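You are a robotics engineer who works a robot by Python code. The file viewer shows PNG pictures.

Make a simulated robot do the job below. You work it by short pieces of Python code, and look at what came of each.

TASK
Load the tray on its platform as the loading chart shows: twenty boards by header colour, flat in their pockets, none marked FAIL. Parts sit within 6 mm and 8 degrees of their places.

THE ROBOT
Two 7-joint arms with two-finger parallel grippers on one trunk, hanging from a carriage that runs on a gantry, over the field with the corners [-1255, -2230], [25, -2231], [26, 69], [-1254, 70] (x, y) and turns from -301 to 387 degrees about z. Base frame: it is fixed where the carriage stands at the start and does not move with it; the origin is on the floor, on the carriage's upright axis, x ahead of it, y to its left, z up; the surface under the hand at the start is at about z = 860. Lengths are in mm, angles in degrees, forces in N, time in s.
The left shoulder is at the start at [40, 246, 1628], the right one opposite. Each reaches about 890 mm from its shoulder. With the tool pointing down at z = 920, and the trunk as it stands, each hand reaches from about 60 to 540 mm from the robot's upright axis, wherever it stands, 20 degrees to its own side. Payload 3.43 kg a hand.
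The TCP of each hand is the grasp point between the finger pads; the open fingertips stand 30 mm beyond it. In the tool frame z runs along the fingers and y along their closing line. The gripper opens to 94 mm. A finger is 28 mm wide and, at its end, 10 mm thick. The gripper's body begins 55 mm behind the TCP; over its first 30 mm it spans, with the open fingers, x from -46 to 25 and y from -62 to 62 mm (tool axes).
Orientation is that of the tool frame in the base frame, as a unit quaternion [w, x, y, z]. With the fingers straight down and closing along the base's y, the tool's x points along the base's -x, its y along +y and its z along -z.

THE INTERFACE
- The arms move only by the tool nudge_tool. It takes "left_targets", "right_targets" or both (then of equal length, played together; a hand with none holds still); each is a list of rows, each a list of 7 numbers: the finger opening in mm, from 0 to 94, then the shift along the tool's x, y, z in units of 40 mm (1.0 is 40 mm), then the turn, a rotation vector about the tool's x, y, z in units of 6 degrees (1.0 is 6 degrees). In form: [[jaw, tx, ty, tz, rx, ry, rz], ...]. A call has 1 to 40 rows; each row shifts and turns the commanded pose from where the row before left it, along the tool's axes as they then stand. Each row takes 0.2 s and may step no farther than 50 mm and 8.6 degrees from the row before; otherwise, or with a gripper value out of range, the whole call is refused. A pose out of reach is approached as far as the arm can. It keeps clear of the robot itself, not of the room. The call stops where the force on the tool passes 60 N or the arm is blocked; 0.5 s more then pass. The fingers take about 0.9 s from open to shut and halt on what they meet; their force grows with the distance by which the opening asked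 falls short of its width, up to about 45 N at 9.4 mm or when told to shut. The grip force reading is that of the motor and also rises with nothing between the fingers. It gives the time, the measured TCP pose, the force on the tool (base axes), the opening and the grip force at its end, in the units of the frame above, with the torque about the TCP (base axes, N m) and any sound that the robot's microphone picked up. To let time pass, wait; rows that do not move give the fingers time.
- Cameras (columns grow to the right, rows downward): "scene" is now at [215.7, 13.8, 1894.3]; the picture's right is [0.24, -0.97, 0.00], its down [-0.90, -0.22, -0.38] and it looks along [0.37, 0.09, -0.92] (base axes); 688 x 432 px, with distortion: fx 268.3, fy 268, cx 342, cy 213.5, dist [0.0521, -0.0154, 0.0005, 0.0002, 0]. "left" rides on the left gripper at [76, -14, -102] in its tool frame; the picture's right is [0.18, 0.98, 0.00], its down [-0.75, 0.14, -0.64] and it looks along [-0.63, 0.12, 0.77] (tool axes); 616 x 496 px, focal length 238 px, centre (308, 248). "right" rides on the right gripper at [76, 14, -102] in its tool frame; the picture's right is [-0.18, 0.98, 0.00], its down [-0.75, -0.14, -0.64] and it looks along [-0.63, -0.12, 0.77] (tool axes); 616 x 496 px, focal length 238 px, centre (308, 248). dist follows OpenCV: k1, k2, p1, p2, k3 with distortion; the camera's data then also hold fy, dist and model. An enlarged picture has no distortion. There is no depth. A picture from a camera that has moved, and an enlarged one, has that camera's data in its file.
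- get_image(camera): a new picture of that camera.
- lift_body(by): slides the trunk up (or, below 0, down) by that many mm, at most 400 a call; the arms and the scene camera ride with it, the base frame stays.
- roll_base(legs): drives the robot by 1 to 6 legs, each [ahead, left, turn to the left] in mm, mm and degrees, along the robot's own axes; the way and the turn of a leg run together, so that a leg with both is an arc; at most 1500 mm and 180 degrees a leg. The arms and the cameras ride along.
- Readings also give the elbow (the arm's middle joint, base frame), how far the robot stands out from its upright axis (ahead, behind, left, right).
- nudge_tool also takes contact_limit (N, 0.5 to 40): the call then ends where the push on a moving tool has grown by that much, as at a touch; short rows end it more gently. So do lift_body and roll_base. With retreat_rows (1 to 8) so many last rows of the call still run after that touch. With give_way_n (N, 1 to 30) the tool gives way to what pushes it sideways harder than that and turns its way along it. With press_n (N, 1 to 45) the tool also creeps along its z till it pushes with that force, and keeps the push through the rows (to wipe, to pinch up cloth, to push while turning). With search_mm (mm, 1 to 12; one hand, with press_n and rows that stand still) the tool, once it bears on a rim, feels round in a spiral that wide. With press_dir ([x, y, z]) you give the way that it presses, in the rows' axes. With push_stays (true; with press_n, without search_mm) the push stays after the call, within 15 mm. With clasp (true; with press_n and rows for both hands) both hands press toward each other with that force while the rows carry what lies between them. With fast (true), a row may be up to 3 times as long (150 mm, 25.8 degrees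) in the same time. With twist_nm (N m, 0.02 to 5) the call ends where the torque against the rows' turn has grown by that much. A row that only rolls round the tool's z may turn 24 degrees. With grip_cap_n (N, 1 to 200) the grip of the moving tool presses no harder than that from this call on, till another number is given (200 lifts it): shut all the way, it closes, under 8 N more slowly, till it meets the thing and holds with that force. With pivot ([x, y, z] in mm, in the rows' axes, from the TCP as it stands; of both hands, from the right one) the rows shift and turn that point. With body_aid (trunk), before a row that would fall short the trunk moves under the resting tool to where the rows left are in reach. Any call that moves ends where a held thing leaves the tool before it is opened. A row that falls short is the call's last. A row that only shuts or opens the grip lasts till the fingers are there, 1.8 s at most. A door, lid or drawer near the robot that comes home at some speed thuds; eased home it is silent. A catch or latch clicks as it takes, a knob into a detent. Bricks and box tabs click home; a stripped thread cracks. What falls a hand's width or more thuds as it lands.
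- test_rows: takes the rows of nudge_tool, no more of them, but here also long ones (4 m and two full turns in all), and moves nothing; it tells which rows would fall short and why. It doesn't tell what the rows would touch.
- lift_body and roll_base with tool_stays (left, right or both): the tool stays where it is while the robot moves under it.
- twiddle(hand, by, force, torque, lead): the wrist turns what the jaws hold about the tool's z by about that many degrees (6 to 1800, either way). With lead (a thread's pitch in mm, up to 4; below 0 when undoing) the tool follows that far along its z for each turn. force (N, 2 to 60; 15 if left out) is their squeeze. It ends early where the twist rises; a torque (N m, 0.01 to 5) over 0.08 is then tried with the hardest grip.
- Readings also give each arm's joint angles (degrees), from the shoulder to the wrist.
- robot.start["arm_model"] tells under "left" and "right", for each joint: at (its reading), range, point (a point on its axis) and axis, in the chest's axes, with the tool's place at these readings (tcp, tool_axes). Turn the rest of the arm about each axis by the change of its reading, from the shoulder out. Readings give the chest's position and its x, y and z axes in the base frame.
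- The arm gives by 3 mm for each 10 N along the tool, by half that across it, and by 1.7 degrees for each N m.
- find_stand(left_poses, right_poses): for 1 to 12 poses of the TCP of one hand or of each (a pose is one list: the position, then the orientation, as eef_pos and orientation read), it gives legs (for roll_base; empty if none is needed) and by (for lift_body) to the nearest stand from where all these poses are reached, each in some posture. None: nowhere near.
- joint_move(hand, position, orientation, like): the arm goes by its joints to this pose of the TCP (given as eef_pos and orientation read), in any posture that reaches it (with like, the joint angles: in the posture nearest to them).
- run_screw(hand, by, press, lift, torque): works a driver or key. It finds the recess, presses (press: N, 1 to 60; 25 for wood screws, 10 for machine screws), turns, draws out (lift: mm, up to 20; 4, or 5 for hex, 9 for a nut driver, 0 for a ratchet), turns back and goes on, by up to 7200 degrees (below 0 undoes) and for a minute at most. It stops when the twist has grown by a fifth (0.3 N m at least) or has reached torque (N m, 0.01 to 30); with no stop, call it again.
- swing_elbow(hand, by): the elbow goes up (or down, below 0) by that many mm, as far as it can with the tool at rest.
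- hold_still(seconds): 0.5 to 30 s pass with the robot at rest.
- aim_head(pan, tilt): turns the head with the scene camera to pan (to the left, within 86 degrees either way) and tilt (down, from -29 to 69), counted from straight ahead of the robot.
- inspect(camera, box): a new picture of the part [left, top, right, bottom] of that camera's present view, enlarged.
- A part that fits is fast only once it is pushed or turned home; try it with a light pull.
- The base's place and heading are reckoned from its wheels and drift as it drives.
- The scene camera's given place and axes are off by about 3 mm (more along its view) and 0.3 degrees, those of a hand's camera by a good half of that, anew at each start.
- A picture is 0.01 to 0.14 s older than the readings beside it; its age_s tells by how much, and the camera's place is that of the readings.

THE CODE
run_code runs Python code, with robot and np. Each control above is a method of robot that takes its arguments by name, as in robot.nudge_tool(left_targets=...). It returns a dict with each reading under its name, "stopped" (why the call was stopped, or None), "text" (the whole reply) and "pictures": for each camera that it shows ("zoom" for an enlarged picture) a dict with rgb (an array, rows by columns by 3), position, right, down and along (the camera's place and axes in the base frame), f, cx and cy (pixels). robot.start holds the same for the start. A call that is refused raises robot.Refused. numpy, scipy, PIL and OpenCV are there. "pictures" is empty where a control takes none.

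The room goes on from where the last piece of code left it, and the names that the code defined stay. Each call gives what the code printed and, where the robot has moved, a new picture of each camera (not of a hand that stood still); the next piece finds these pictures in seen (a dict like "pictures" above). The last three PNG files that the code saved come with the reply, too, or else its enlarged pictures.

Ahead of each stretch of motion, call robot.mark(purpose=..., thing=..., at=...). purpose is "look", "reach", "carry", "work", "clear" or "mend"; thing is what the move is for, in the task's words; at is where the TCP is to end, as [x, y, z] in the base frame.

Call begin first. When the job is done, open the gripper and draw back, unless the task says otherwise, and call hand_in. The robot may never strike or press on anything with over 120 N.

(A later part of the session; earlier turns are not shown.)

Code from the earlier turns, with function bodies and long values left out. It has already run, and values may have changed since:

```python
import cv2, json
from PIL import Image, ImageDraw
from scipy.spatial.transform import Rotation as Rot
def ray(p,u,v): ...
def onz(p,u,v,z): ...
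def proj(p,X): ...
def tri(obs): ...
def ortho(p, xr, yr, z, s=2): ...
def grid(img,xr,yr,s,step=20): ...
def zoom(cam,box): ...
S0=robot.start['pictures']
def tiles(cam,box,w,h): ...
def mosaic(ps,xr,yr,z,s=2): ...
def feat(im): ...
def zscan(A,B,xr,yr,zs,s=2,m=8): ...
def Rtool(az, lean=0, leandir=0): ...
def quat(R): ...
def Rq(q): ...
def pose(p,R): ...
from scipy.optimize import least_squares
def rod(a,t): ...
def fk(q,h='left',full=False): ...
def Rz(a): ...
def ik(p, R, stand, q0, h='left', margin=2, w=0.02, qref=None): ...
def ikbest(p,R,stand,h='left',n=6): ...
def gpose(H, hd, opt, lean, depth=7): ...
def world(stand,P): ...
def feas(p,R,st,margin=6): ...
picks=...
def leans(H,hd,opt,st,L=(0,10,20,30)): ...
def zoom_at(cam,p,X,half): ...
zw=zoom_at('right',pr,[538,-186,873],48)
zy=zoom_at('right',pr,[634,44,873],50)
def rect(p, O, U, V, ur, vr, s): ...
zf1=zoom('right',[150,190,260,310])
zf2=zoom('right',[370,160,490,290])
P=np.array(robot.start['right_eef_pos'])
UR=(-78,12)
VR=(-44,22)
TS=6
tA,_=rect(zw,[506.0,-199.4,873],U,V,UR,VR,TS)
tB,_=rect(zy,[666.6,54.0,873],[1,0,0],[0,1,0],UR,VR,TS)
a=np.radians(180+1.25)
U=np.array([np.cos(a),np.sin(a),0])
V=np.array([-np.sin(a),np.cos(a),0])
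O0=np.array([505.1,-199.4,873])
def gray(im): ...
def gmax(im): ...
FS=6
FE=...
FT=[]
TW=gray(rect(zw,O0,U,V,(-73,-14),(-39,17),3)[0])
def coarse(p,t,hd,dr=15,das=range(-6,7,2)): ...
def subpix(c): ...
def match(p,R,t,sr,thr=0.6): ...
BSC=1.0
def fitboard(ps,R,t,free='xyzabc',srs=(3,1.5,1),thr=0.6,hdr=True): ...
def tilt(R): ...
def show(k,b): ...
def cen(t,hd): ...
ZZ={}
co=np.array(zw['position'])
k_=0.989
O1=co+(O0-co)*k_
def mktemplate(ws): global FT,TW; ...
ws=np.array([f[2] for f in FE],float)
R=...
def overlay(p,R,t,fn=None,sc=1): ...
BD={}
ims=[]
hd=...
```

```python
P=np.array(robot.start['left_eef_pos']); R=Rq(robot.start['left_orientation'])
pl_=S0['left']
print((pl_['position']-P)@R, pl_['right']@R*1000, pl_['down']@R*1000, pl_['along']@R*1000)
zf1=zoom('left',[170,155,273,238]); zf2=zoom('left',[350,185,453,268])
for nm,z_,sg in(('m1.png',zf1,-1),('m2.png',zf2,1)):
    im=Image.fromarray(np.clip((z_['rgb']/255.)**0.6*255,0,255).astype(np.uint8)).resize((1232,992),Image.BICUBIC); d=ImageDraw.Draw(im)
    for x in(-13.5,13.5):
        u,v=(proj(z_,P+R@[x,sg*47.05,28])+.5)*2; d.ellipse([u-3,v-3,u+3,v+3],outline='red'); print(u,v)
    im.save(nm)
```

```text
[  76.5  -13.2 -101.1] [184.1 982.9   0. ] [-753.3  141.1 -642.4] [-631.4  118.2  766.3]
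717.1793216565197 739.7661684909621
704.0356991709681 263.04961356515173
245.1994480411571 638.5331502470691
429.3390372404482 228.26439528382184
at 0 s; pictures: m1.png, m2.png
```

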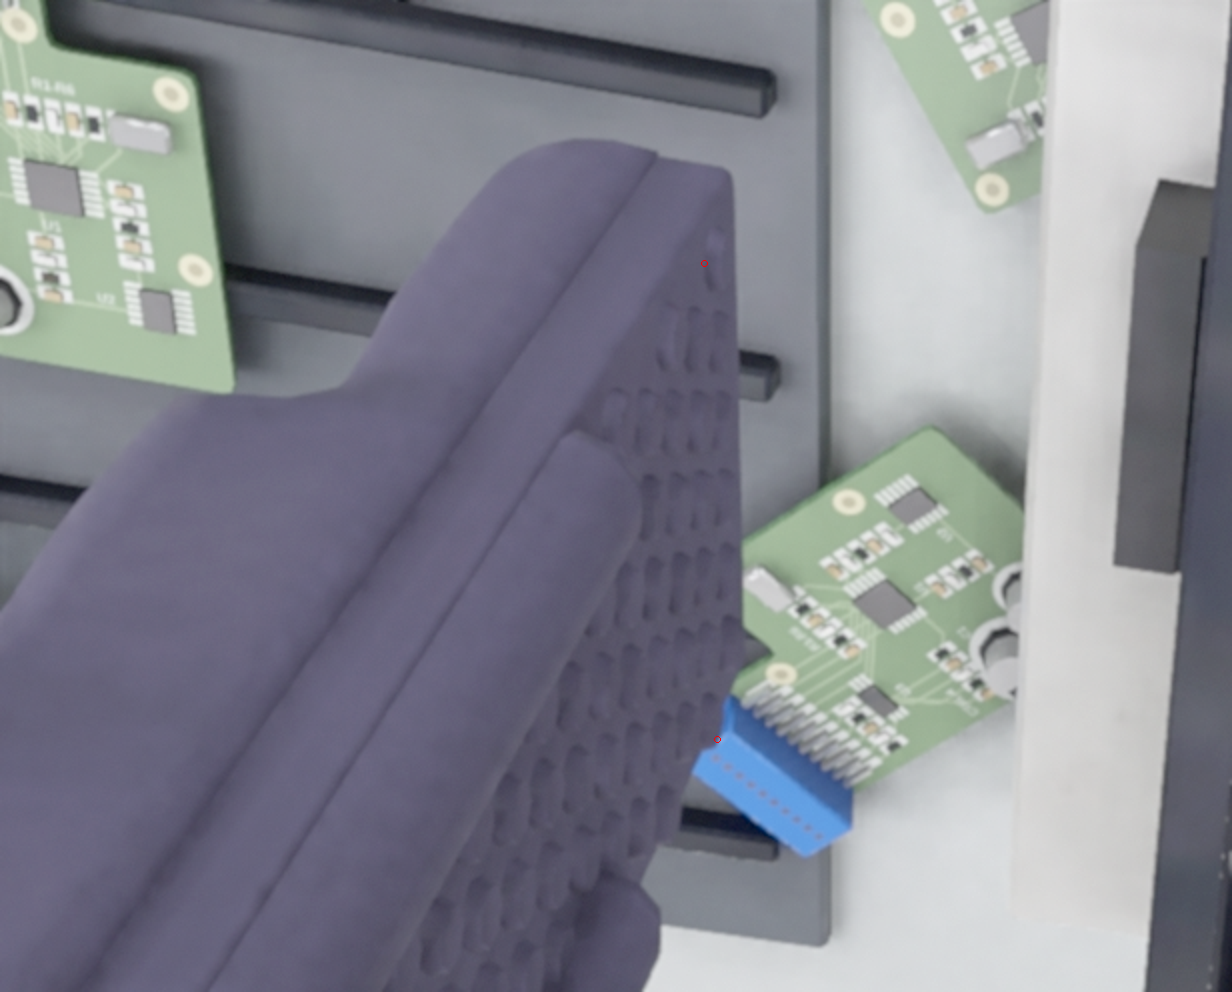

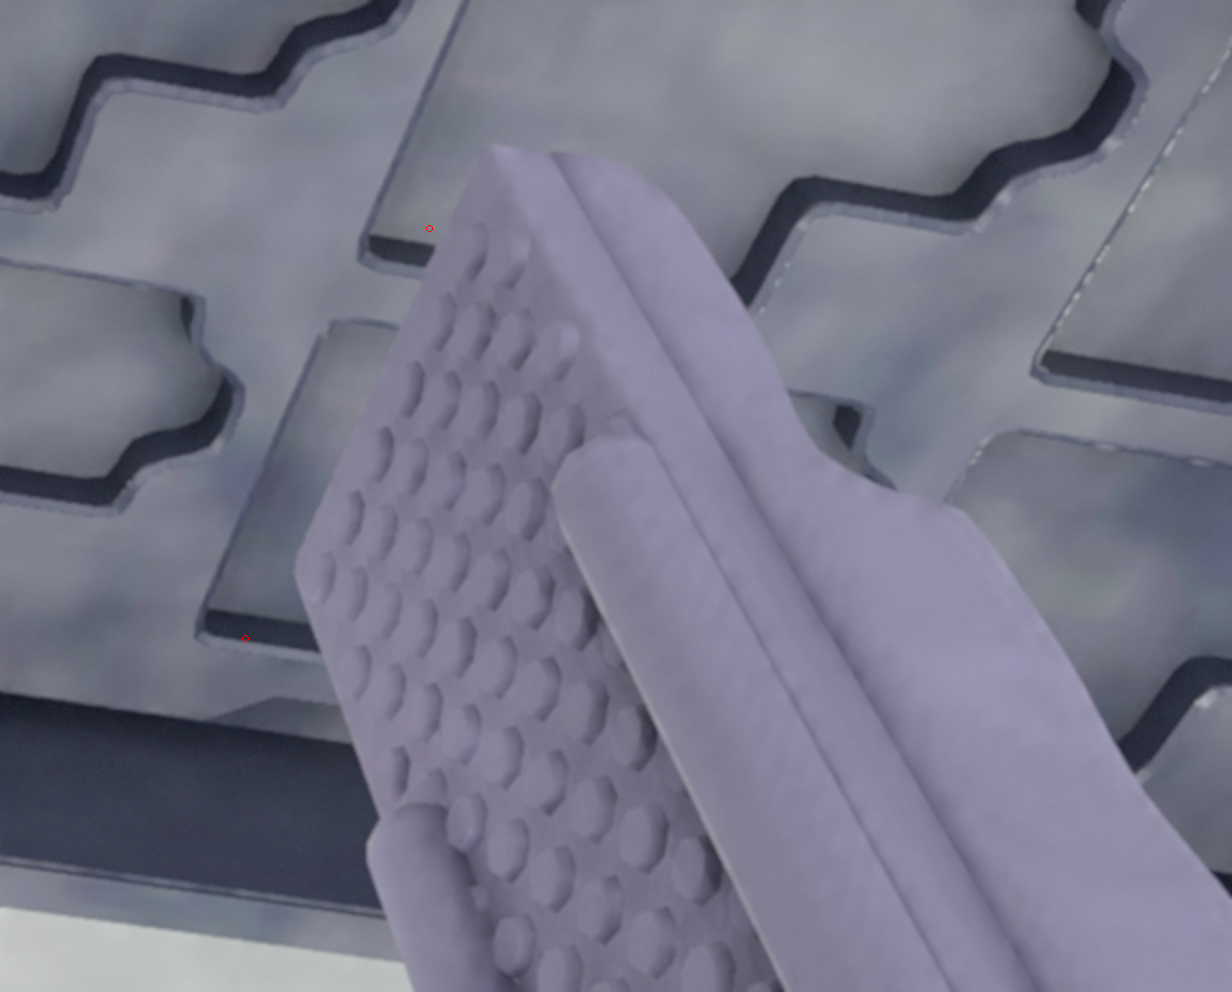

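```python
obs=[(zf1,+1,-1,(732,168)),(zf1,-1,-1,(743,672)),(zf2,+1,+1,(492,143)),(zf2,-1,+1,(294,571))]
for g in (47.05,47.5,48):
    def f(x):
        return np.concatenate([(proj(p,P+R@[x[0]+sx*x[3],x[1]+sy*g,x[2]])+.5)*2-uv for p,sx,sy,uv in obs])
    s=least_squares(f,[0,0,28,13.5]); print(g,np.round(s.x,2).tolist(),s.fun)
# same for the right hand
zr1=zoom('right',[170,190,273,273]); zr2=zoom('right',[350,160,453,243])
Image.fromarray(np.hstack([np.clip((z_['rgb']/255.)**0.6*255,0,255).astype(np.uint8) for z_ in(zr1,zr2)])).save('m1.png')
```

```text
47.05 [4.7, 1.34, 28.36, 13.68] [ 0.8 -2.   0.1 -3.9 -1.5  1.7  0.5  4.7]
47.5 [4.01, 1.48, 29.6, 13.81] [ 0.8 -2.   0.1 -3.9 -1.5  1.7  0.5  4.7]
48 [3.25, 1.64, 30.98, 13.96] [ 0.8 -2.   0.1 -3.9 -1.5  1.7  0.5  4.7]
at 0 s; pictures: m1.png
```

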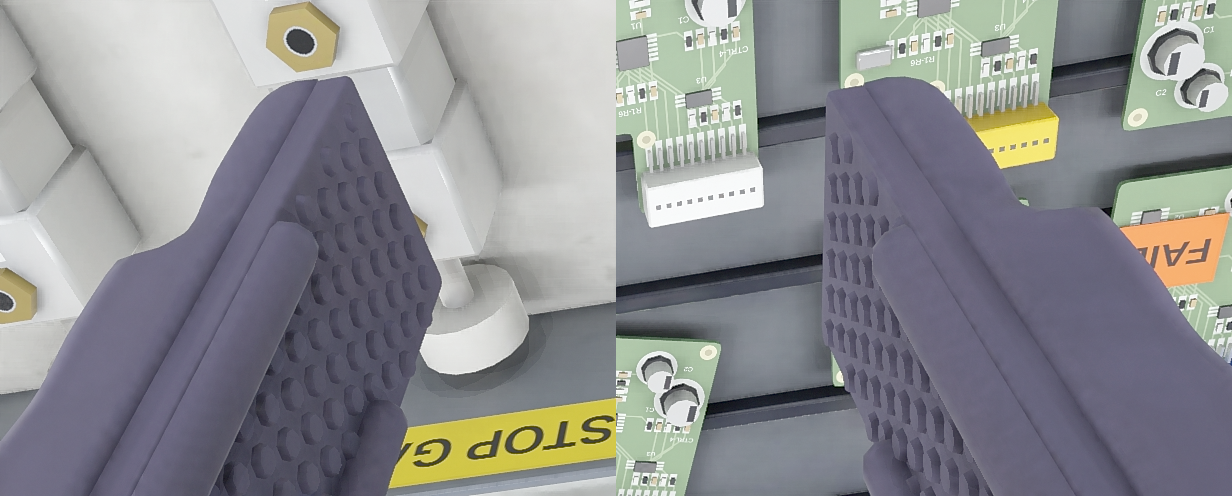

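```python
ST=dict(robot.start)
def upd(r):
    for k,v in r.items():
        if k not in('pictures','text'): ST[k]=v
    return r
def cur(): return np.array(ST['left_eef_pos'],float),Rq(ST['left_orientation'])
def stand():
    c=ST['chest position']; ax=ST['chest axes'][0]; return (c[0],c[1],np.degrees(np.arctan2(ax[1],ax[0])),c[2])
robot.mark(purpose='reach',thing='boards',at=[645,-124,1040])
r=upd(robot.roll_base(legs=[[-2.5,70.5,-42]])); print(r['text'])
```

```text
clock: 2.5
left_eef_pos: [641.4, -130.3, 1205.3]
left_orientation: [0.0, 0.36, 0.933, 0.0]
left_ft_force: [0.2, 0.2, -0.3]
left_torque: [-0.03, -0.03, 0.02]
left_opening: 94.1
left_grip_force: 0.0
left_joint angles: [28.9, 0.9, 3.6, 73.6, -4.5, -102.6, 0.8]
left_elbow: [364.1, 99.1, 1347.7]
right_eef_pos: [260.6, -485.6, 1137.6]
right_orientation: [-0.001, 0.36, 0.933, 0.0]
right_ft_force: [-0.1, 0.4, -0.6]
right_torque: [-0.02, 0.0, 0.01]
right_opening: 94.3
right_grip_force: 0.0
right_joint angles: [19.8, 0.1, 0.0, 76.3, 1.1, -96.1, -1.1]
right_elbow: [-6.5, -239.6, 1319.3]
trunk travel left (down, up): [-781.0, 0.0]
robot x, y, heading: [22.7, 62.9, -42.0]
stands out: [636.0, 94.0, 333.0, 310.0]
chest position: [23.1, 64.7, 1628.1]
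chest axes: [[0.7415, -0.671, 0.0], [0.671, 0.7415, 0.0001], [-0.0001, -0.0001, 1.0]]
head pan, tilt: [13.9, 67.6]
at 2 s; pictures: scene, right, left
```

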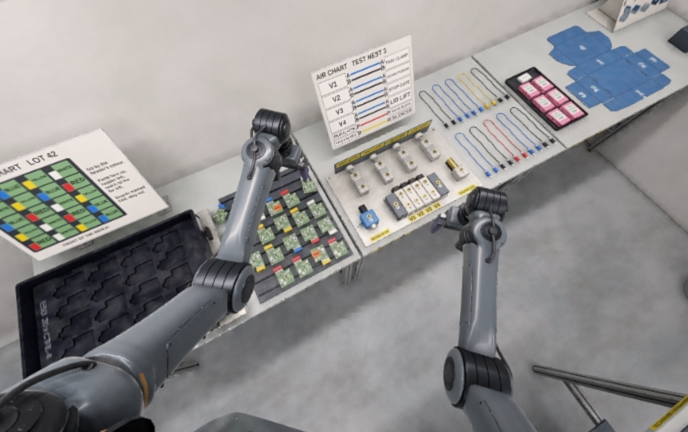

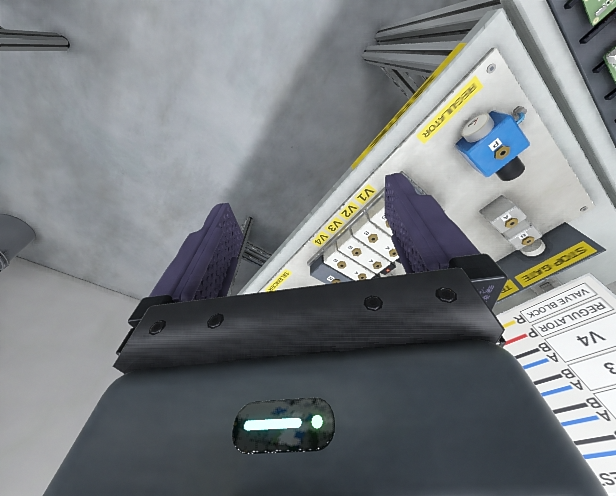

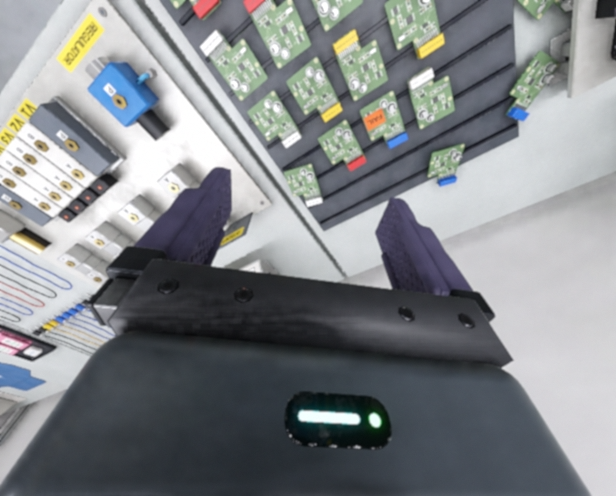

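```python
CAMOFF=np.array([-4.0,-1.5,0.4]); CAMROT=np.zeros(3)
def lcorr(p):
    P,R=cur(); q=dict(p); q['raw']={k:np.array(p[k]) for k in('position','right','down','along')}; q['P']=P; q['Rt']=R
    return recal(q)
def recal(q,off=None,rot=None):
    off=CAMOFF if off is None else off; rot=CAMROT if rot is None else rot
    q=dict(q); R=q['Rt']; dR=Rot.from_rotvec(R@np.radians(rot)).as_matrix()
    q['position']=q['raw']['position']+R@off
    for k in('right','down','along'): q[k]=dR@q['raw'][k]
    return q
def lcam():
    P,R=cur(); return dict(position=P+R@(np.array([76.5,-13.2,-101.1])+CAMOFF),right=R@[.1841,.9829,0],down=R@[-.7533,.1411,-.6424],along=R@[-.6314,.1182,.7663],f=238.1,cx=308.,cy=248.)
def lzoom(pts,pad=4):
    uv=proj(lcam(),np.array(pts)); l,t=uv.min(0)-pad; r_,b=uv.max(0)+pad
    l,t,r_,b=max(0,l),max(0,t),min(616,r_),min(496,b)
    if r_-l<12 or b-t<12: return None
    return lcorr(zoom('left',[l,t,r_,b]))
OUT=np.array([(9,19,0),(9,-19,0),(-16,-41,0),(-75,-41,0),(-75,19,0),(8,18,11),(8,-18,11)],float)
def lookboard(R,t,pad=4): return lzoom(OUT@R.T+t,pad)
CAL=[]
FAILS={'F1':(759,-22,0),'F2':(413,-120,180)}
res={}
for k in ['W1','R1','W2','Y1','Y2','Y3','W3','B0','U4','U3']:
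    if k in BD: R0,t0=BD[k]['R'],BD[k]['t']+[-1,-2,3.4]
    else: x,y,hd=picks[k]; R0,t0=Rz(hd),np.array([x,y-2,875.])
    p=lookboard(R0,t0,8)
    if p is None: continue
    if k not in BD: mx,t0,h1=coarse(p,t0,hd,12); R0=Rz(h1)
    b=fitboard([p],R0,t0,'xyzabc' if k in BD else 'xyzc',srs=(5,3,1.5,1)); show(k,b); res[k]=b
zc=zoom('scene',[0,120,150,265])
Image.fromarray(zc['rgb']).resize((1100,int(1100*zc['rgb'].shape[0]/zc['rgb'].shape[1]))).save('m1.png')
Image.fromarray(zoom('left',[490,0,616,130])['rgb']).save('m2.png')
```

```text
W1 [689.8  29.9 876.6] hd 179.3 pitch 0.0 roll 0.0 n 18 rms 0.04
R1 [ 755.8 -100.2  876.1] hd 1.6 pitch 0.0 roll 0.0 n 18 rms 0.04
W2 [ 782.2 -204.   876.2] hd -13.8 pitch 0.0 roll 0.0 n 18 rms 0.04
Y1 [661.5  50.4 876.8] hd -0.0 pitch 0.0 roll 0.0 n 16 rms 0.04
Y2 [596.  -46.2 876.5] hd 178.6 pitch 0.0 roll 0.0 n 18 rms 0.03
Y3 [ 661.8 -100.7  876.4] hd 1.4 pitch 0.0 roll 0.0 n 18 rms 0.03
W3 [ 662.2 -176.7  876.2] hd 1.3 pitch 0.0 roll 0.0 n 18 rms 0.03
B0 [882.4  34.5 865.8] hd -17.0 pitch -15.6 roll -4.5 n 17 rms 0.08
U4 [820.1 151.  872.2] hd -48.1 pitch 1.6 roll -14.2 n 18 rms 0.08
U3 None
at 2 s; pictures: m1.png, m2.png
```

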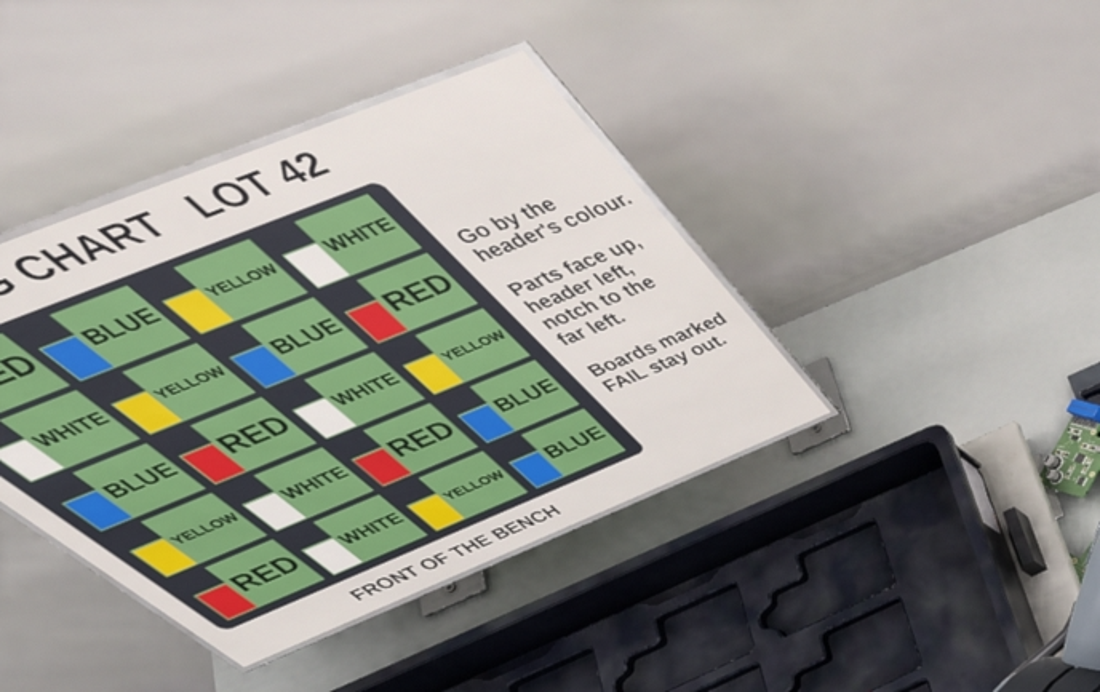

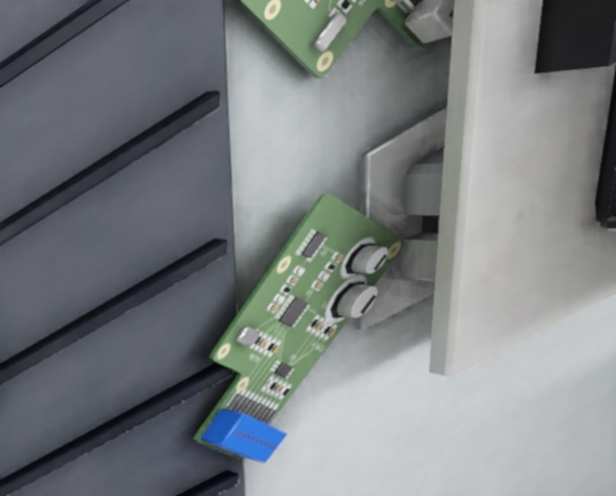

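```python
from scipy.spatial.transform import Slerp
CHART={4:'RBYW',3:'WYBR',2:'BRWY',1:'YWRB',0:'RWYB'}   # left to right; column j=3..0
def dense(pts,rad):
    pts=[np.array(p,float) for p in pts]; out=[pts[0]]
    rad=[rad]*len(pts) if np.isscalar(rad) else [0]+list(rad)+[0]
    for i in range(1,len(pts)-1):
        a,b,c=pts[i-1:i+2]; la,lc=np.linalg.norm(a-b),np.linalg.norm(c-b)
        ra=min(rad[i],la*(0.9 if i==1 else 0.5)); rc=min(rad[i],lc*(0.9 if i==len(pts)-2 else 0.5))
        p0=b+(a-b)/max(la,1e-6)*ra; p2=b+(c-b)/max(lc,1e-6)*rc
        for s in np.linspace(0,1,20): out.append((1-s)**2*p0+2*s*(1-s)*b+s*s*p2)
    out.append(pts[-1]); out=np.array(out)
    s=np.r_[0,np.cumsum(np.linalg.norm(np.diff(out,axis=0),axis=1))]+np.arange(len(out))*1e-7
    ss=np.linspace(0,s[-1],400); return np.stack([np.interp(ss,s,out[:,k]) for k in range(3)],1),ss
def plan(pts,R1,rad=60,turn=(0,0),vmax=45,v0=14,v1=10,acc=16,start=None,Rmid=None):
    P0,R0=cur() if start is None else start
    X,s=dense([P0]+list(pts),rad); L=s[-1]
    f=np.clip((s-turn[0])/max(L-turn[1]-turn[0],1e-6),0,1); f=0.5*f+0.5*f*f*(3-2*f)
    Rs=Slerp([0,1],Rot.from_matrix([R0,R1]))(f) if Rmid is None else Slerp([0,.5,1],Rot.from_matrix([R0,Rmid,R1]))(f)
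    dth=np.degrees((Rs[:-1].inv()*Rs[1:]).magnitude()); sm=(s[1:]+s[:-1])/2
    v=np.minimum(vmax,np.minimum(np.sqrt((v0*.5)**2+2*acc*sm),np.sqrt((v1*.5)**2+2*acc*(L-sm))))
    T=np.r_[0,np.cumsum(np.maximum(np.diff(s)/v,dth/7.8))]; n=max(1,int(np.ceil(T[-1])))
    ii=np.interp(np.linspace(0,T[-1],n+1),T,np.arange(400))
    Ps=np.stack([np.interp(ii,np.arange(400),X[:,k]) for k in range(3)],1)
    Rr=Slerp(np.arange(400),Rs)(np.clip(ii,0,399)).as_matrix()
    return list(zip(Ps,Rr))
def torows(path,jaw):
    rows=[]; jaw=[jaw]*(len(path)-1) if np.isscalar(jaw) else jaw
    for (Pa,Ra),(Pb,Rb),j in zip(path[:-1],path[1:],jaw):
        rows.append([float(j)]+(Ra.T@(Pb-Pa)/40).tolist()+(np.degrees(Rot.from_matrix(Ra.T@Rb).as_rotvec())/6).tolist())
    return rows
def brief(r,goal=None):
    P,R=cur(); s='t %.1f P %s open %.1f grip %.1f F %s q %s elbow %s chest %.0f stop %s'%(r['clock'],P,r['left_opening'],r['left_grip_force'],r['left_ft_force'],np.round(r['left_joint angles']).astype(int).tolist(),np.round(r['left_elbow']).astype(int).tolist(),r['chest position'][2],r['stopped'])
    if goal is not None: s+=' err %s %.2f'%(P-goal[0],np.degrees(Rot.from_matrix(R.T@goal[1]).magnitude()))
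    extra=[l for l in r['text'].split('\n') if not any(l.startswith(k) for k in('clock','left_','right_','trunk travel','robot x','stands out','chest','head pan'))]
    print(s,extra if extra else '')
def run(path,jaw,pre=[],post=[],**kw):
    rows=pre+torows(path,jaw)+post
    r=upd(robot.nudge_tool(left_targets=rows,**kw)); brief(r,path[-1]); return r
HH=10.8
def grasp(Rb,tb,opt=0,lean=0,depth=6,off=(0,0)):
    # tool pose for a board pose; opt 0: pads on the header's ends, -90: pads on its long faces; lean about the closing line
    Rl=Rtool(opt,lean,opt)
    tip=np.array([off[0],off[1],HH-depth+13.8*abs(np.sin(np.radians(lean)))])
    return tb+Rb@(tip-30*Rl[:,2]),Rb@Rl
robot.mark(purpose='reach',thing='yellow board',at=[641,-130,1035])
r=upd(robot.lift_body(by=-172)); brief(r); print(r['right_eef_pos'])
BRD={}
for k,(x,y,hd) in picks.items(): BRD[k]=(Rz(hd),np.array([x-3.5,y-2,876.]))
for k,b in res.items():
    if b: BRD[k]=(b['R'],b['t']); CAL.append((k,b))
G=grasp(*BRD['Y3']); path=plan([G[0]+[0,0,70],G[0]+[0,0,30]],G[1]); print(len(path)); print(robot.test_rows(left_targets=torows(path,42))['text'])
```

```text
t 5.1 P [ 642.7 -128.4 1032.3] open 94.1 grip 0.2 F [-1.0, 0.9, -0.4] q [29, 1, 3, 74, -3, -102, 0] elbow [364, 103, 1176] chest 1458 stop None 
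[261.6, -485.8, 965.7]
8
every row is in reach
at 5 s; pictures: scene, right, left
```

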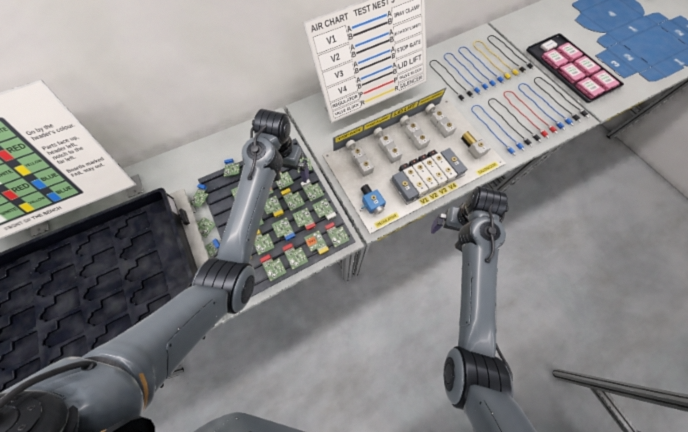

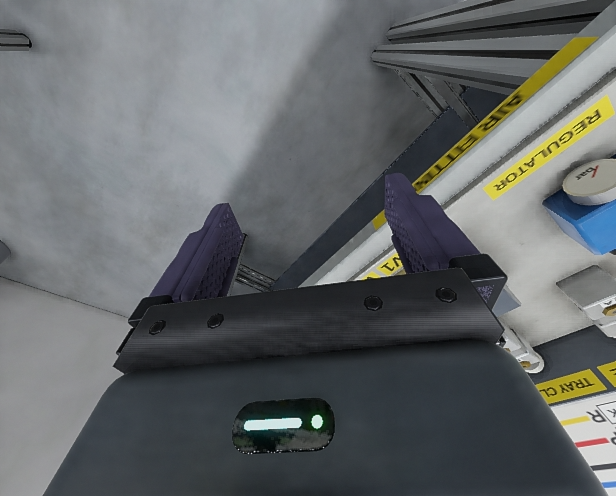

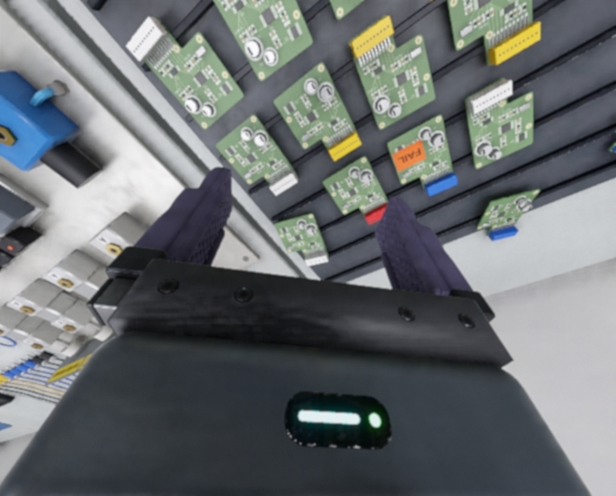

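```python
def survey(keys,free='xyzc',srs=(4,2,1),keep=True):
    for k in keys:
        R0,t0=BRD[k]; p=lookboard(R0,t0,6)
        if p is None: continue
        b=fitboard([p],R0,t0,'xyzabc' if k in('B0','U4') else free,srs=srs); show(k,b)
        if b and b['n']>=12 and b['rms']<0.15:
            CAL.append((k,b))
            if keep: BRD[k]=(b['R'],b['t'])
survey(['W1','R1','W2','Y2','Y3','W3','B0','W4'])
G=grasp(*BRD['Y3'])
robot.mark(purpose='reach',thing='yellow board',at=G[0].tolist())
path=plan([G[0]+[0,0,70],G[0]+[0,0,25]],G[1]); r=run(path,42)
survey(['Y3','R1','W3','Y2'])
Image.fromarray(r['pictures']['left']['rgb']).save('m1.png') if 'left' in r['pictures'] else print(r['pictures'].keys())
```

```text
W1 [691.6  29.3 877.3] hd 179.2 pitch 0.0 roll 0.0 n 18 rms 0.07
R1 [ 757.3 -100.9  876.6] hd 1.5 pitch 0.0 roll 0.0 n 17 rms 0.04
W2 [ 783.5 -205.1  876.1] hd -14.0 pitch 0.0 roll 0.0 n 18 rms 0.06
Y2 [597.6 -46.4 877. ] hd 178.5 pitch 0.0 roll 0.0 n 18 rms 0.03
Y3 [ 663.3 -101.1  876.7] hd 1.2 pitch 0.0 roll 0.0 n 18 rms 0.03
W3 [ 663.4 -177.2  876.4] hd 1.2 pitch 0.0 roll 0.0 n 18 rms 0.03
B0 [884.4  33.5 865.9] hd -17.1 pitch -15.5 roll -4.5 n 12 rms 0.13
W4 [ 504.4 -200.2  876.4] hd -178.6 pitch 0.0 roll 0.0 n 18 rms 0.04
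t 7.0 P [ 662.7 -102.7  935.5] open 41.6 grip 0.0 F [0.5, 0.2, 0.8] q [30, 2, 4, 57, 15, -87, 24] elbow [369, 99, 1180] chest 1458 stop None err [-0.6 -1.6 -1. ] 0.26 ["left joints allow a turn about the tool's z of: [350.0, -280.0]"]
Y3 [ 664.1 -100.5  876. ] hd 1.1 pitch 0.0 roll 0.0 n 18 rms 0.04
R1 [ 758.3 -100.2  875.5] hd 1.4 pitch 0.0 roll 0.0 n 11 rms 0.05
W3 [ 664.1 -176.6  876. ] hd 1.2 pitch 0.0 roll 0.0 n 18 rms 0.03
Y2 [598.5 -45.6 876.1] hd 178.4 pitch 0.0 roll 0.0 n 17 rms 0.05
dict_keys([])
at 7 s; pictures: scene, left, 121_zoom.png, 122_zoom.png, 123_zoom.png
```

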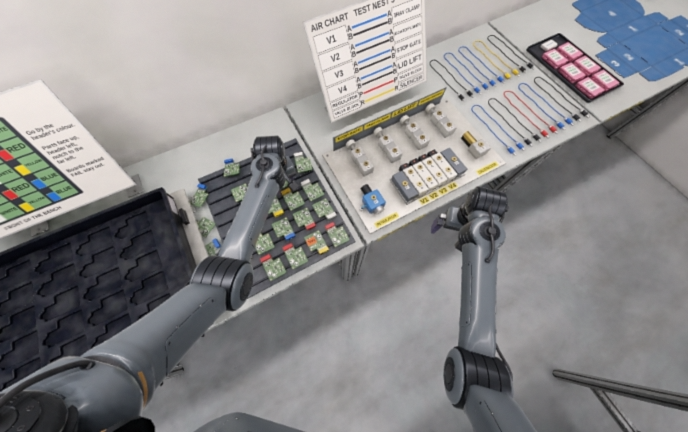

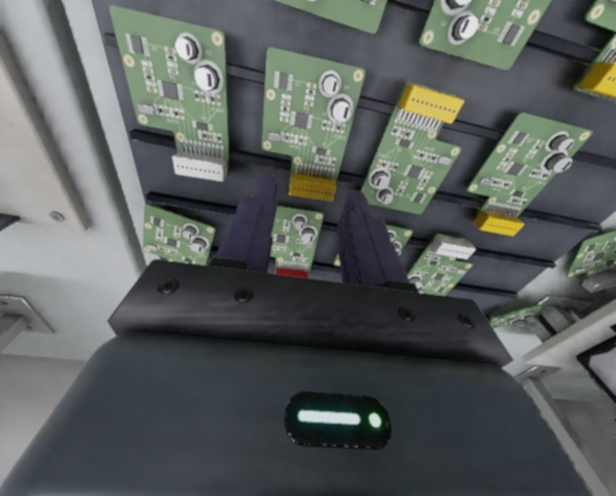

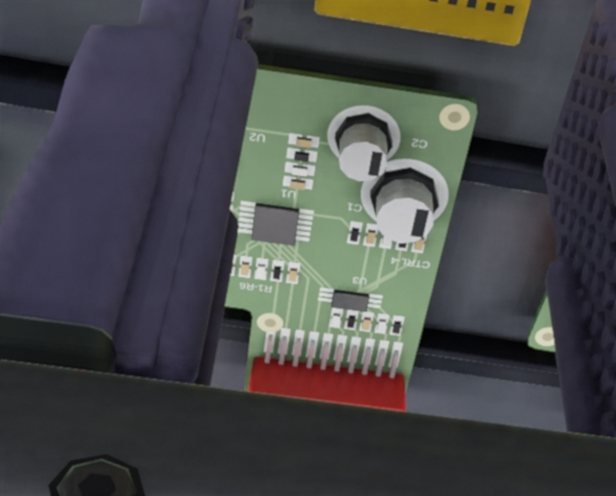

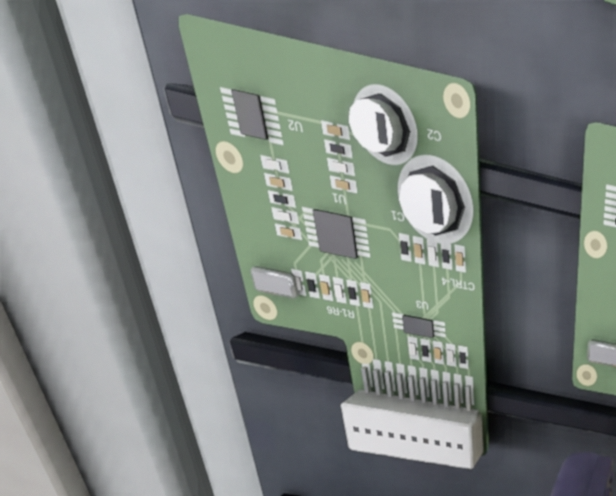

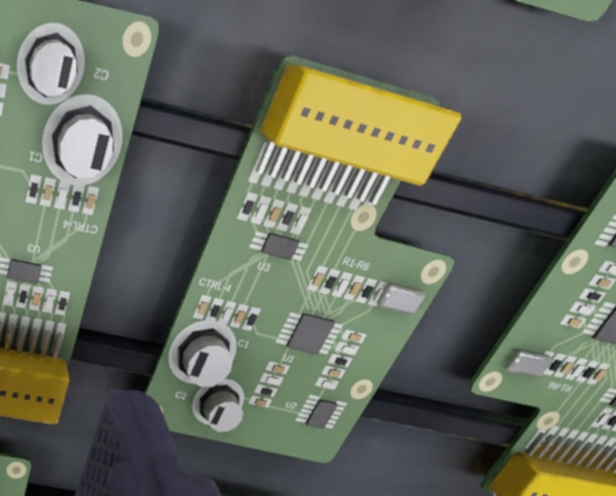

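```python
def still(j,n=1): return [[float(j),0,0,0,0,0,0]]*n
def inhand(Rb,tb,srs=(3,1.5,1),free='xyzabc',nm='inhand'):
    p=lookboard(Rb,tb,5); b=fitboard([p],Rb,tb,free,srs=srs); P,R=cur()
    if b is None: print('no fit'); return None
    b['rel']=(R.T@b['R'],R.T@(b['t']-P)); b['p']=p
    show(nm,b); print('   in tool',b['rel'][1]); return b
G=grasp(*BRD['Y3'])
path=plan([G[0]+[0,0,12],G[0]],G[1],rad=10,v0=12,v1=6,acc=8); print(len(path))
r=run(path,42,post=still(0),grip_cap_n=25)
b=inhand(*BRD['Y3']); overlay(b['p'],b['R'],b['t'],'m1.png',2)
```

```text
4
t 8.9 P [ 663.3 -100.7  912.1] open 30.3 grip 15.9 F [0.6, 0.8, 0.6] q [30, 1, 6, 52, 14, -82, 24] elbow [370, 97, 1184] chest 1458 stop None err [-0.8 -0.2  1.3] 0.16 ["left joints allow a turn about the tool's z of: [350.0, -280.0]"]
inhand [ 663.4 -102.5  875.2] hd 0.7 pitch -0.5 roll -0.2 n 17 rms 0.03
   in tool [-0.2 -1.7 36.9]
at 9 s; pictures: scene, left, m1.png
```

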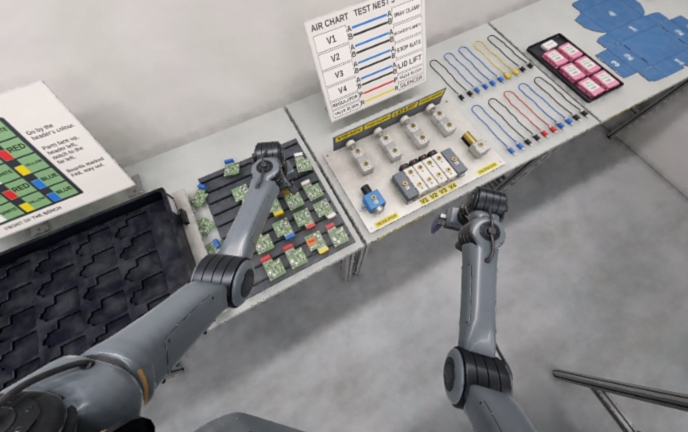

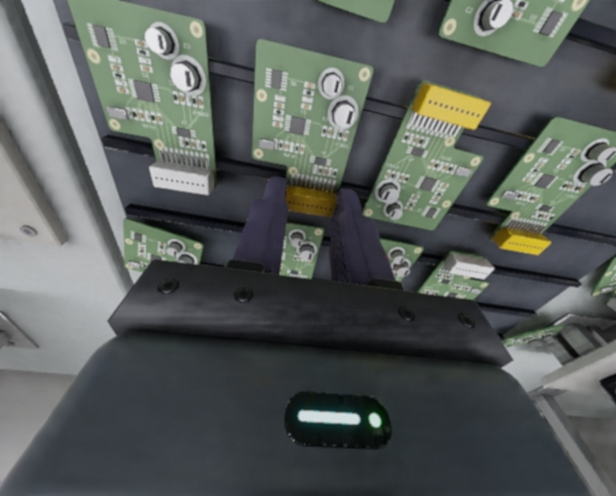

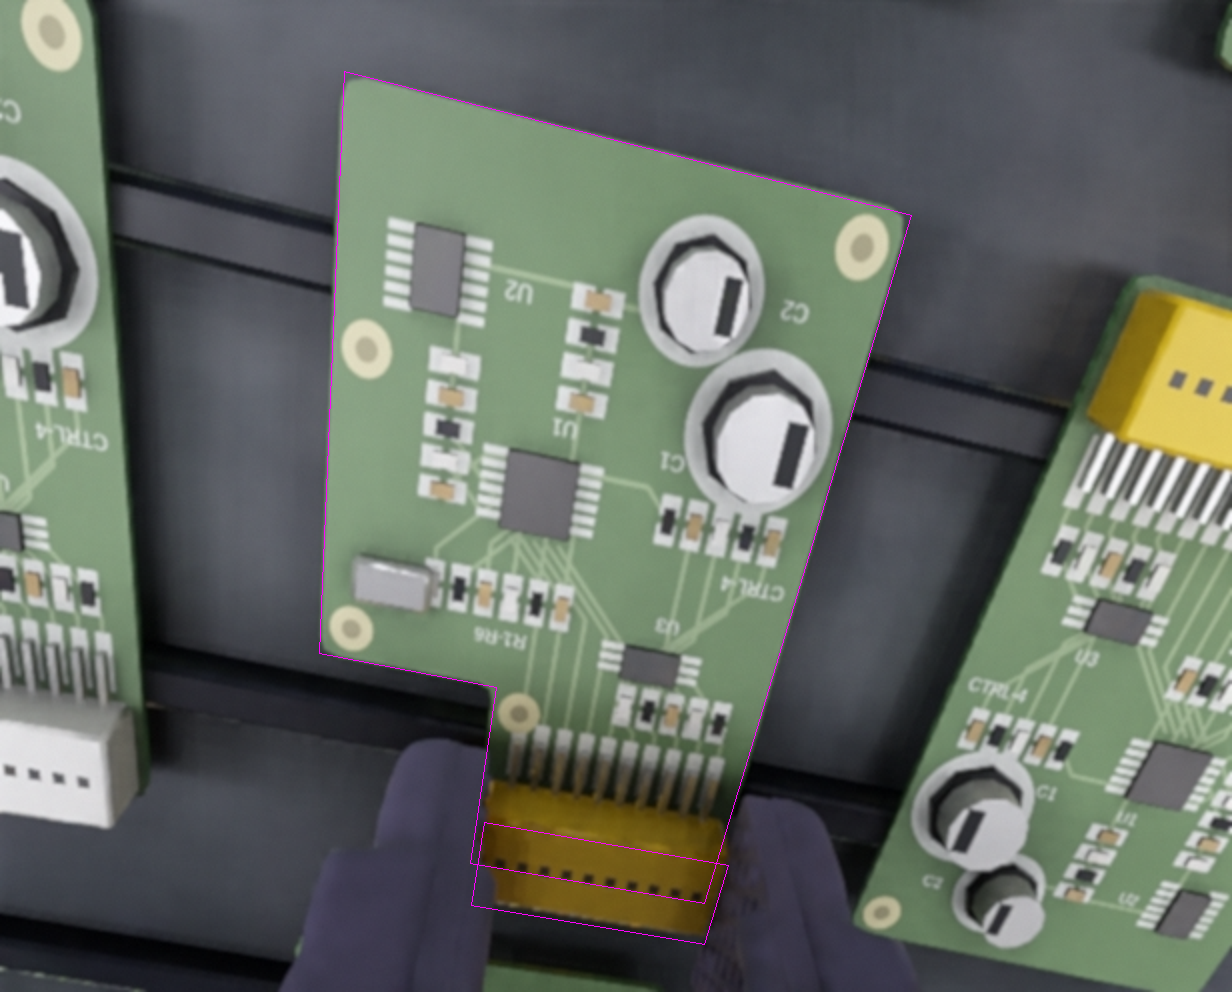

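```python
P,R=cur()
pz=lzoom([P+R@[x,y,z] for x in(-18,20) for y in(-24,22) for z in(22,38)],0)
im=Image.fromarray(np.clip((pz['rgb']/255.)**0.6*255,0,255).astype(np.uint8)).resize((pz['rgb'].shape[1]*2,pz['rgb'].shape[0]*2),Image.BICUBIC); d=ImageDraw.Draw(im)
for sy in(-1,1):
    uv=(proj(pz,[P+R@[x,sy*15.3,z] for x,z in((13.8,15),(13.8,30),(-13.8,30),(-13.8,15))])+.5)*2; d.line([tuple(a) for a in uv],fill='red')
im.save('m1.png')
r=robot.get_image(camera='left'); print(r['text'])
b=inhand(*BRD['Y3'])
```

```text
taken
inhand [ 663.4 -102.5  875.2] hd 0.7 pitch -0.5 roll -0.2 n 17 rms 0.04
   in tool [-0.2 -1.7 36.9]
at 9 s; pictures: m1.png
```

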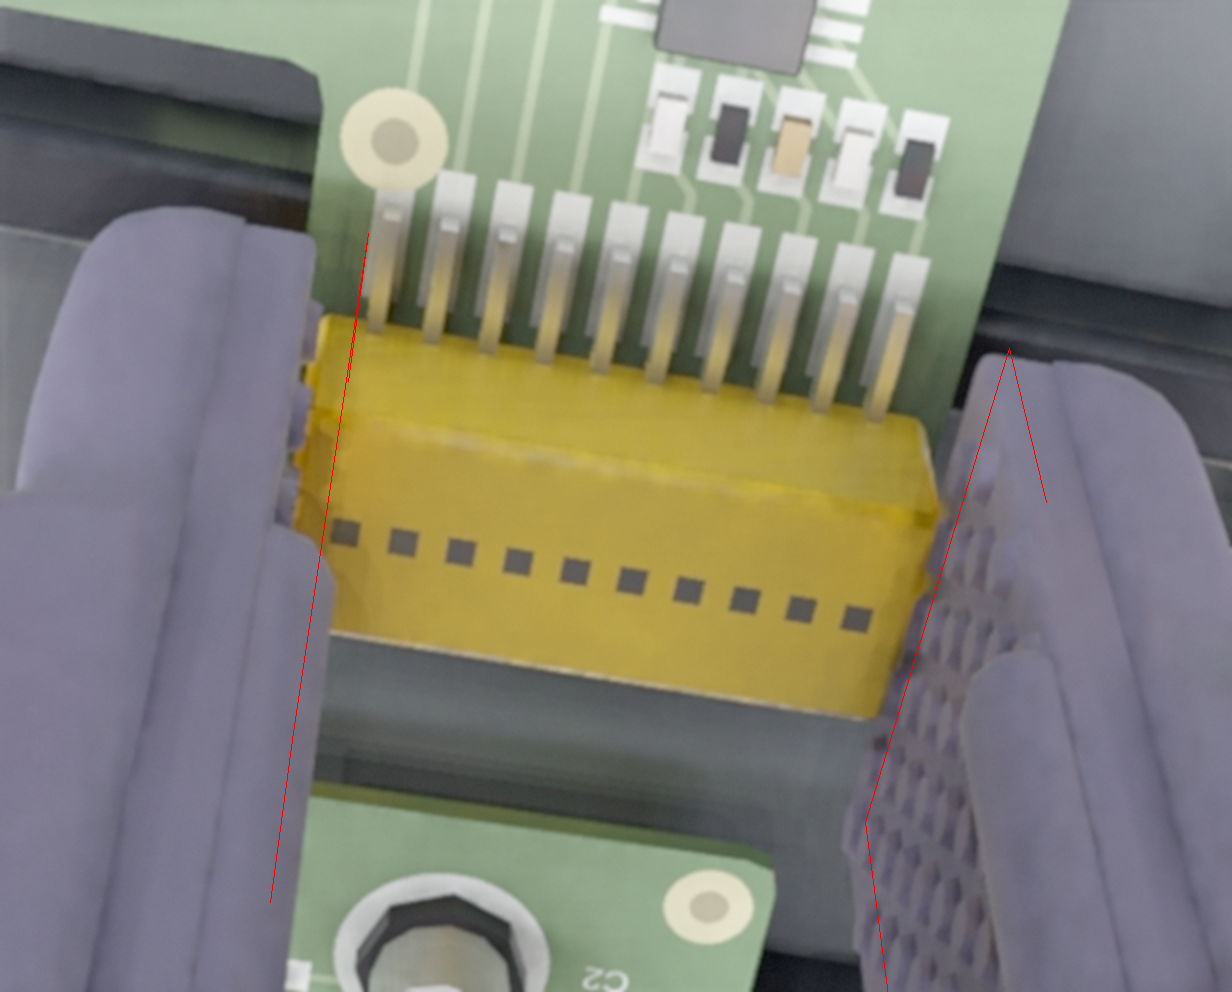

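```python
GRID=dict(x0=446.8,y0=384.7,px=70.,py=105.5,a=0.,z=945.)
def pocket(i,j,dz=0):
    g=GRID; return Rz(90+g['a']),np.array([g['x0'],g['y0'],g['z']+dz])+Rz(g['a'])@[g['px']*i,g['py']*j,0]
def toolfor(rel,Rb,tb):
    R=Rb@rel[0].T; return tb-R@rel[1],R
def hmap(X,m=8):
    x,y=X[...,0],X[...,1]; h=np.full(x.shape,888.)
    h[(x>380-m)&(x<825+m)&(y>199-m)&(y<820)]=926
    h[(x>392-m)&(x<796+m)&(y>230-m)&(y<790+m)]=986
    h[(x>405+m)&(x<784-m)&(y>243+m)&(y<777-m)]=950
    h[(x>875-m)&(y>300-m)]=1400
    h[(y<-255+m)&(x>370)]=960
    return h
BPTS=np.array([(u,v,-2) for u in(6.3,-18,-45,-72) for v in(16.4,-10,-38) if not(u>0 and v<-20)],float)
def clearance(path,rel=None,jaw=32):
    F=np.array([(x,y*(jaw/2+10),30) for x in(-14,14) for y in(-1,1)]+[(x,y,-55) for x in(-46,25) for y in(-62,62)]+[(95,-14,-90)],float)
    if rel is not None: F=np.vstack([F,BPTS@rel[0].T+rel[1]])
    out=[]
    for (Pa,Ra),(Pb,Rb) in zip(path[:-1],path[1:]):
        c=1e3
        for s in(.25,.5,.75,1):
            X=(F@Ra.T+Pa)*(1-s)+(F@Rb.T+Pb)*s; c=min(c,(X[:,2]-hmap(X)).min())
        out.append(int(c))
    return out
def carry_path(rel,i,j,hov=15,ztop=1052):
    P,R=cur(); T=toolfor(rel,*pocket(i,j,hov+2)); E=T[0]
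    ztop=ztop+(E[2]-hov-2-GRID['z']-36)
    f=lambda y: P[0]+(E[0]-P[0])*np.clip((y-P[1])/(E[1]-P[1]),0,1)
    ya=max(P[1]+1,min(110,P[1]+200)); 
    pts=[P+[0,0,70]] + ([[f(ya),ya,ztop]] if P[1]<60 else [[P[0],P[1],ztop]]) + [[E[0],E[1],ztop] if j==0 else [f(E[1]-25),E[1]-25,ztop],E]
    if P[1]>=60: pts=pts[1:]
    return plan(pts,T[1],rad=55,turn=(35,40))
REL=b['rel']
path=carry_path(REL,4,1); print(len(path),clearance(path,REL)); print(robot.test_rows(left_targets=torows(path,0))['text'])
print(np.array([p for p,_ in path]))
```

```text
19 [-11, 6, 36, 66, 82, 97, 111, 121, 96, 27, 27, 28, 28, 63, 61, 43, 21, 10]
every row is in reach
[[ 663.3 -100.7  912.1]
 [ 663.3 -100.7  926.5]
 [ 663.7  -96.4  955.6]
 [ 666.3  -71.8  988.8]
 [ 670.5  -32.3 1006.3]
 [ 674.8    8.7 1020.8]
 [ 679.    49.7 1035.3]
 [ 683.4   91.5 1046.8]
 [ 687.8  133.2 1052.2]
 [ 692.1  174.4 1052.9]
 [ 696.4  215.7 1052.9]
 [ 700.9  258.2 1052.9]
 [ 705.4  301.6 1052.9]
 [ 710.   345.  1052.9]
 [ 714.5  388.4 1052.9]
 [ 719.1  431.7 1050.8]
 [ 722.8  467.8 1032.2]
 [ 724.6  484.3 1010.3]
 [ 725.1  489.8  998.9]]
at 9 s; pictures: scene
```

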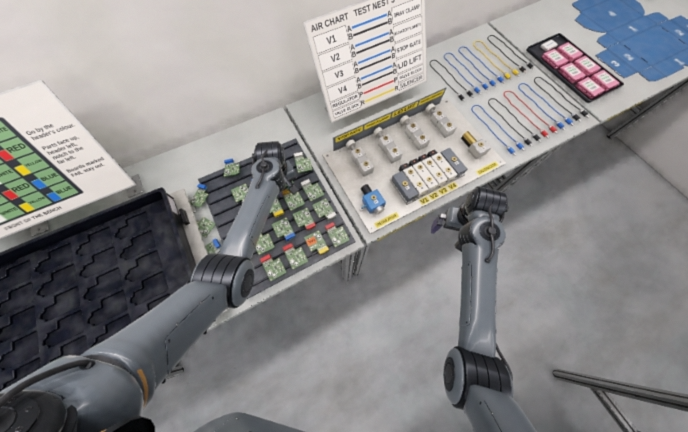

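```python
robot.mark(purpose='carry',thing='yellow board',at=(path[-1][0]-[0,0,22]).tolist())
r=run(path,0)
def held(rel):
    P,R=cur(); return R@rel[0],P+R@rel[1]
b=inhand(*held(REL),srs=(4,2,1))
P,R=cur()
TLp=[lcorr(p) for p in tiles('left',[60,0,560,260],200,160)]
xr=(600,800); yr=(290,640)
im=grid(np.clip((mosaic(TLp,xr,yr,945,4)/255.)**0.6*255,0,255).astype(np.uint8),xr,yr,4,10); im.save('m1.png')
```

```text
t 13.0 P [722.5 489.5 997.5] open 30.0 grip 21.9 F [0.2, -0.4, -0.8] q [15, 32, 60, 58, 34, -94, 34] elbow [419, 316, 1200] chest 1458 stop None err [-2.6 -0.3 -1.4] 0.45 ["left joints allow a turn about the tool's z of: [350.0, -260.0]"]
inhand [723.9 491.1 961.8] hd 90.3 pitch 0.2 roll -0.0 n 17 rms 0.03
   in tool [-1.5 -1.4 35.7]
at 13 s; pictures: scene, left, m1.png
```

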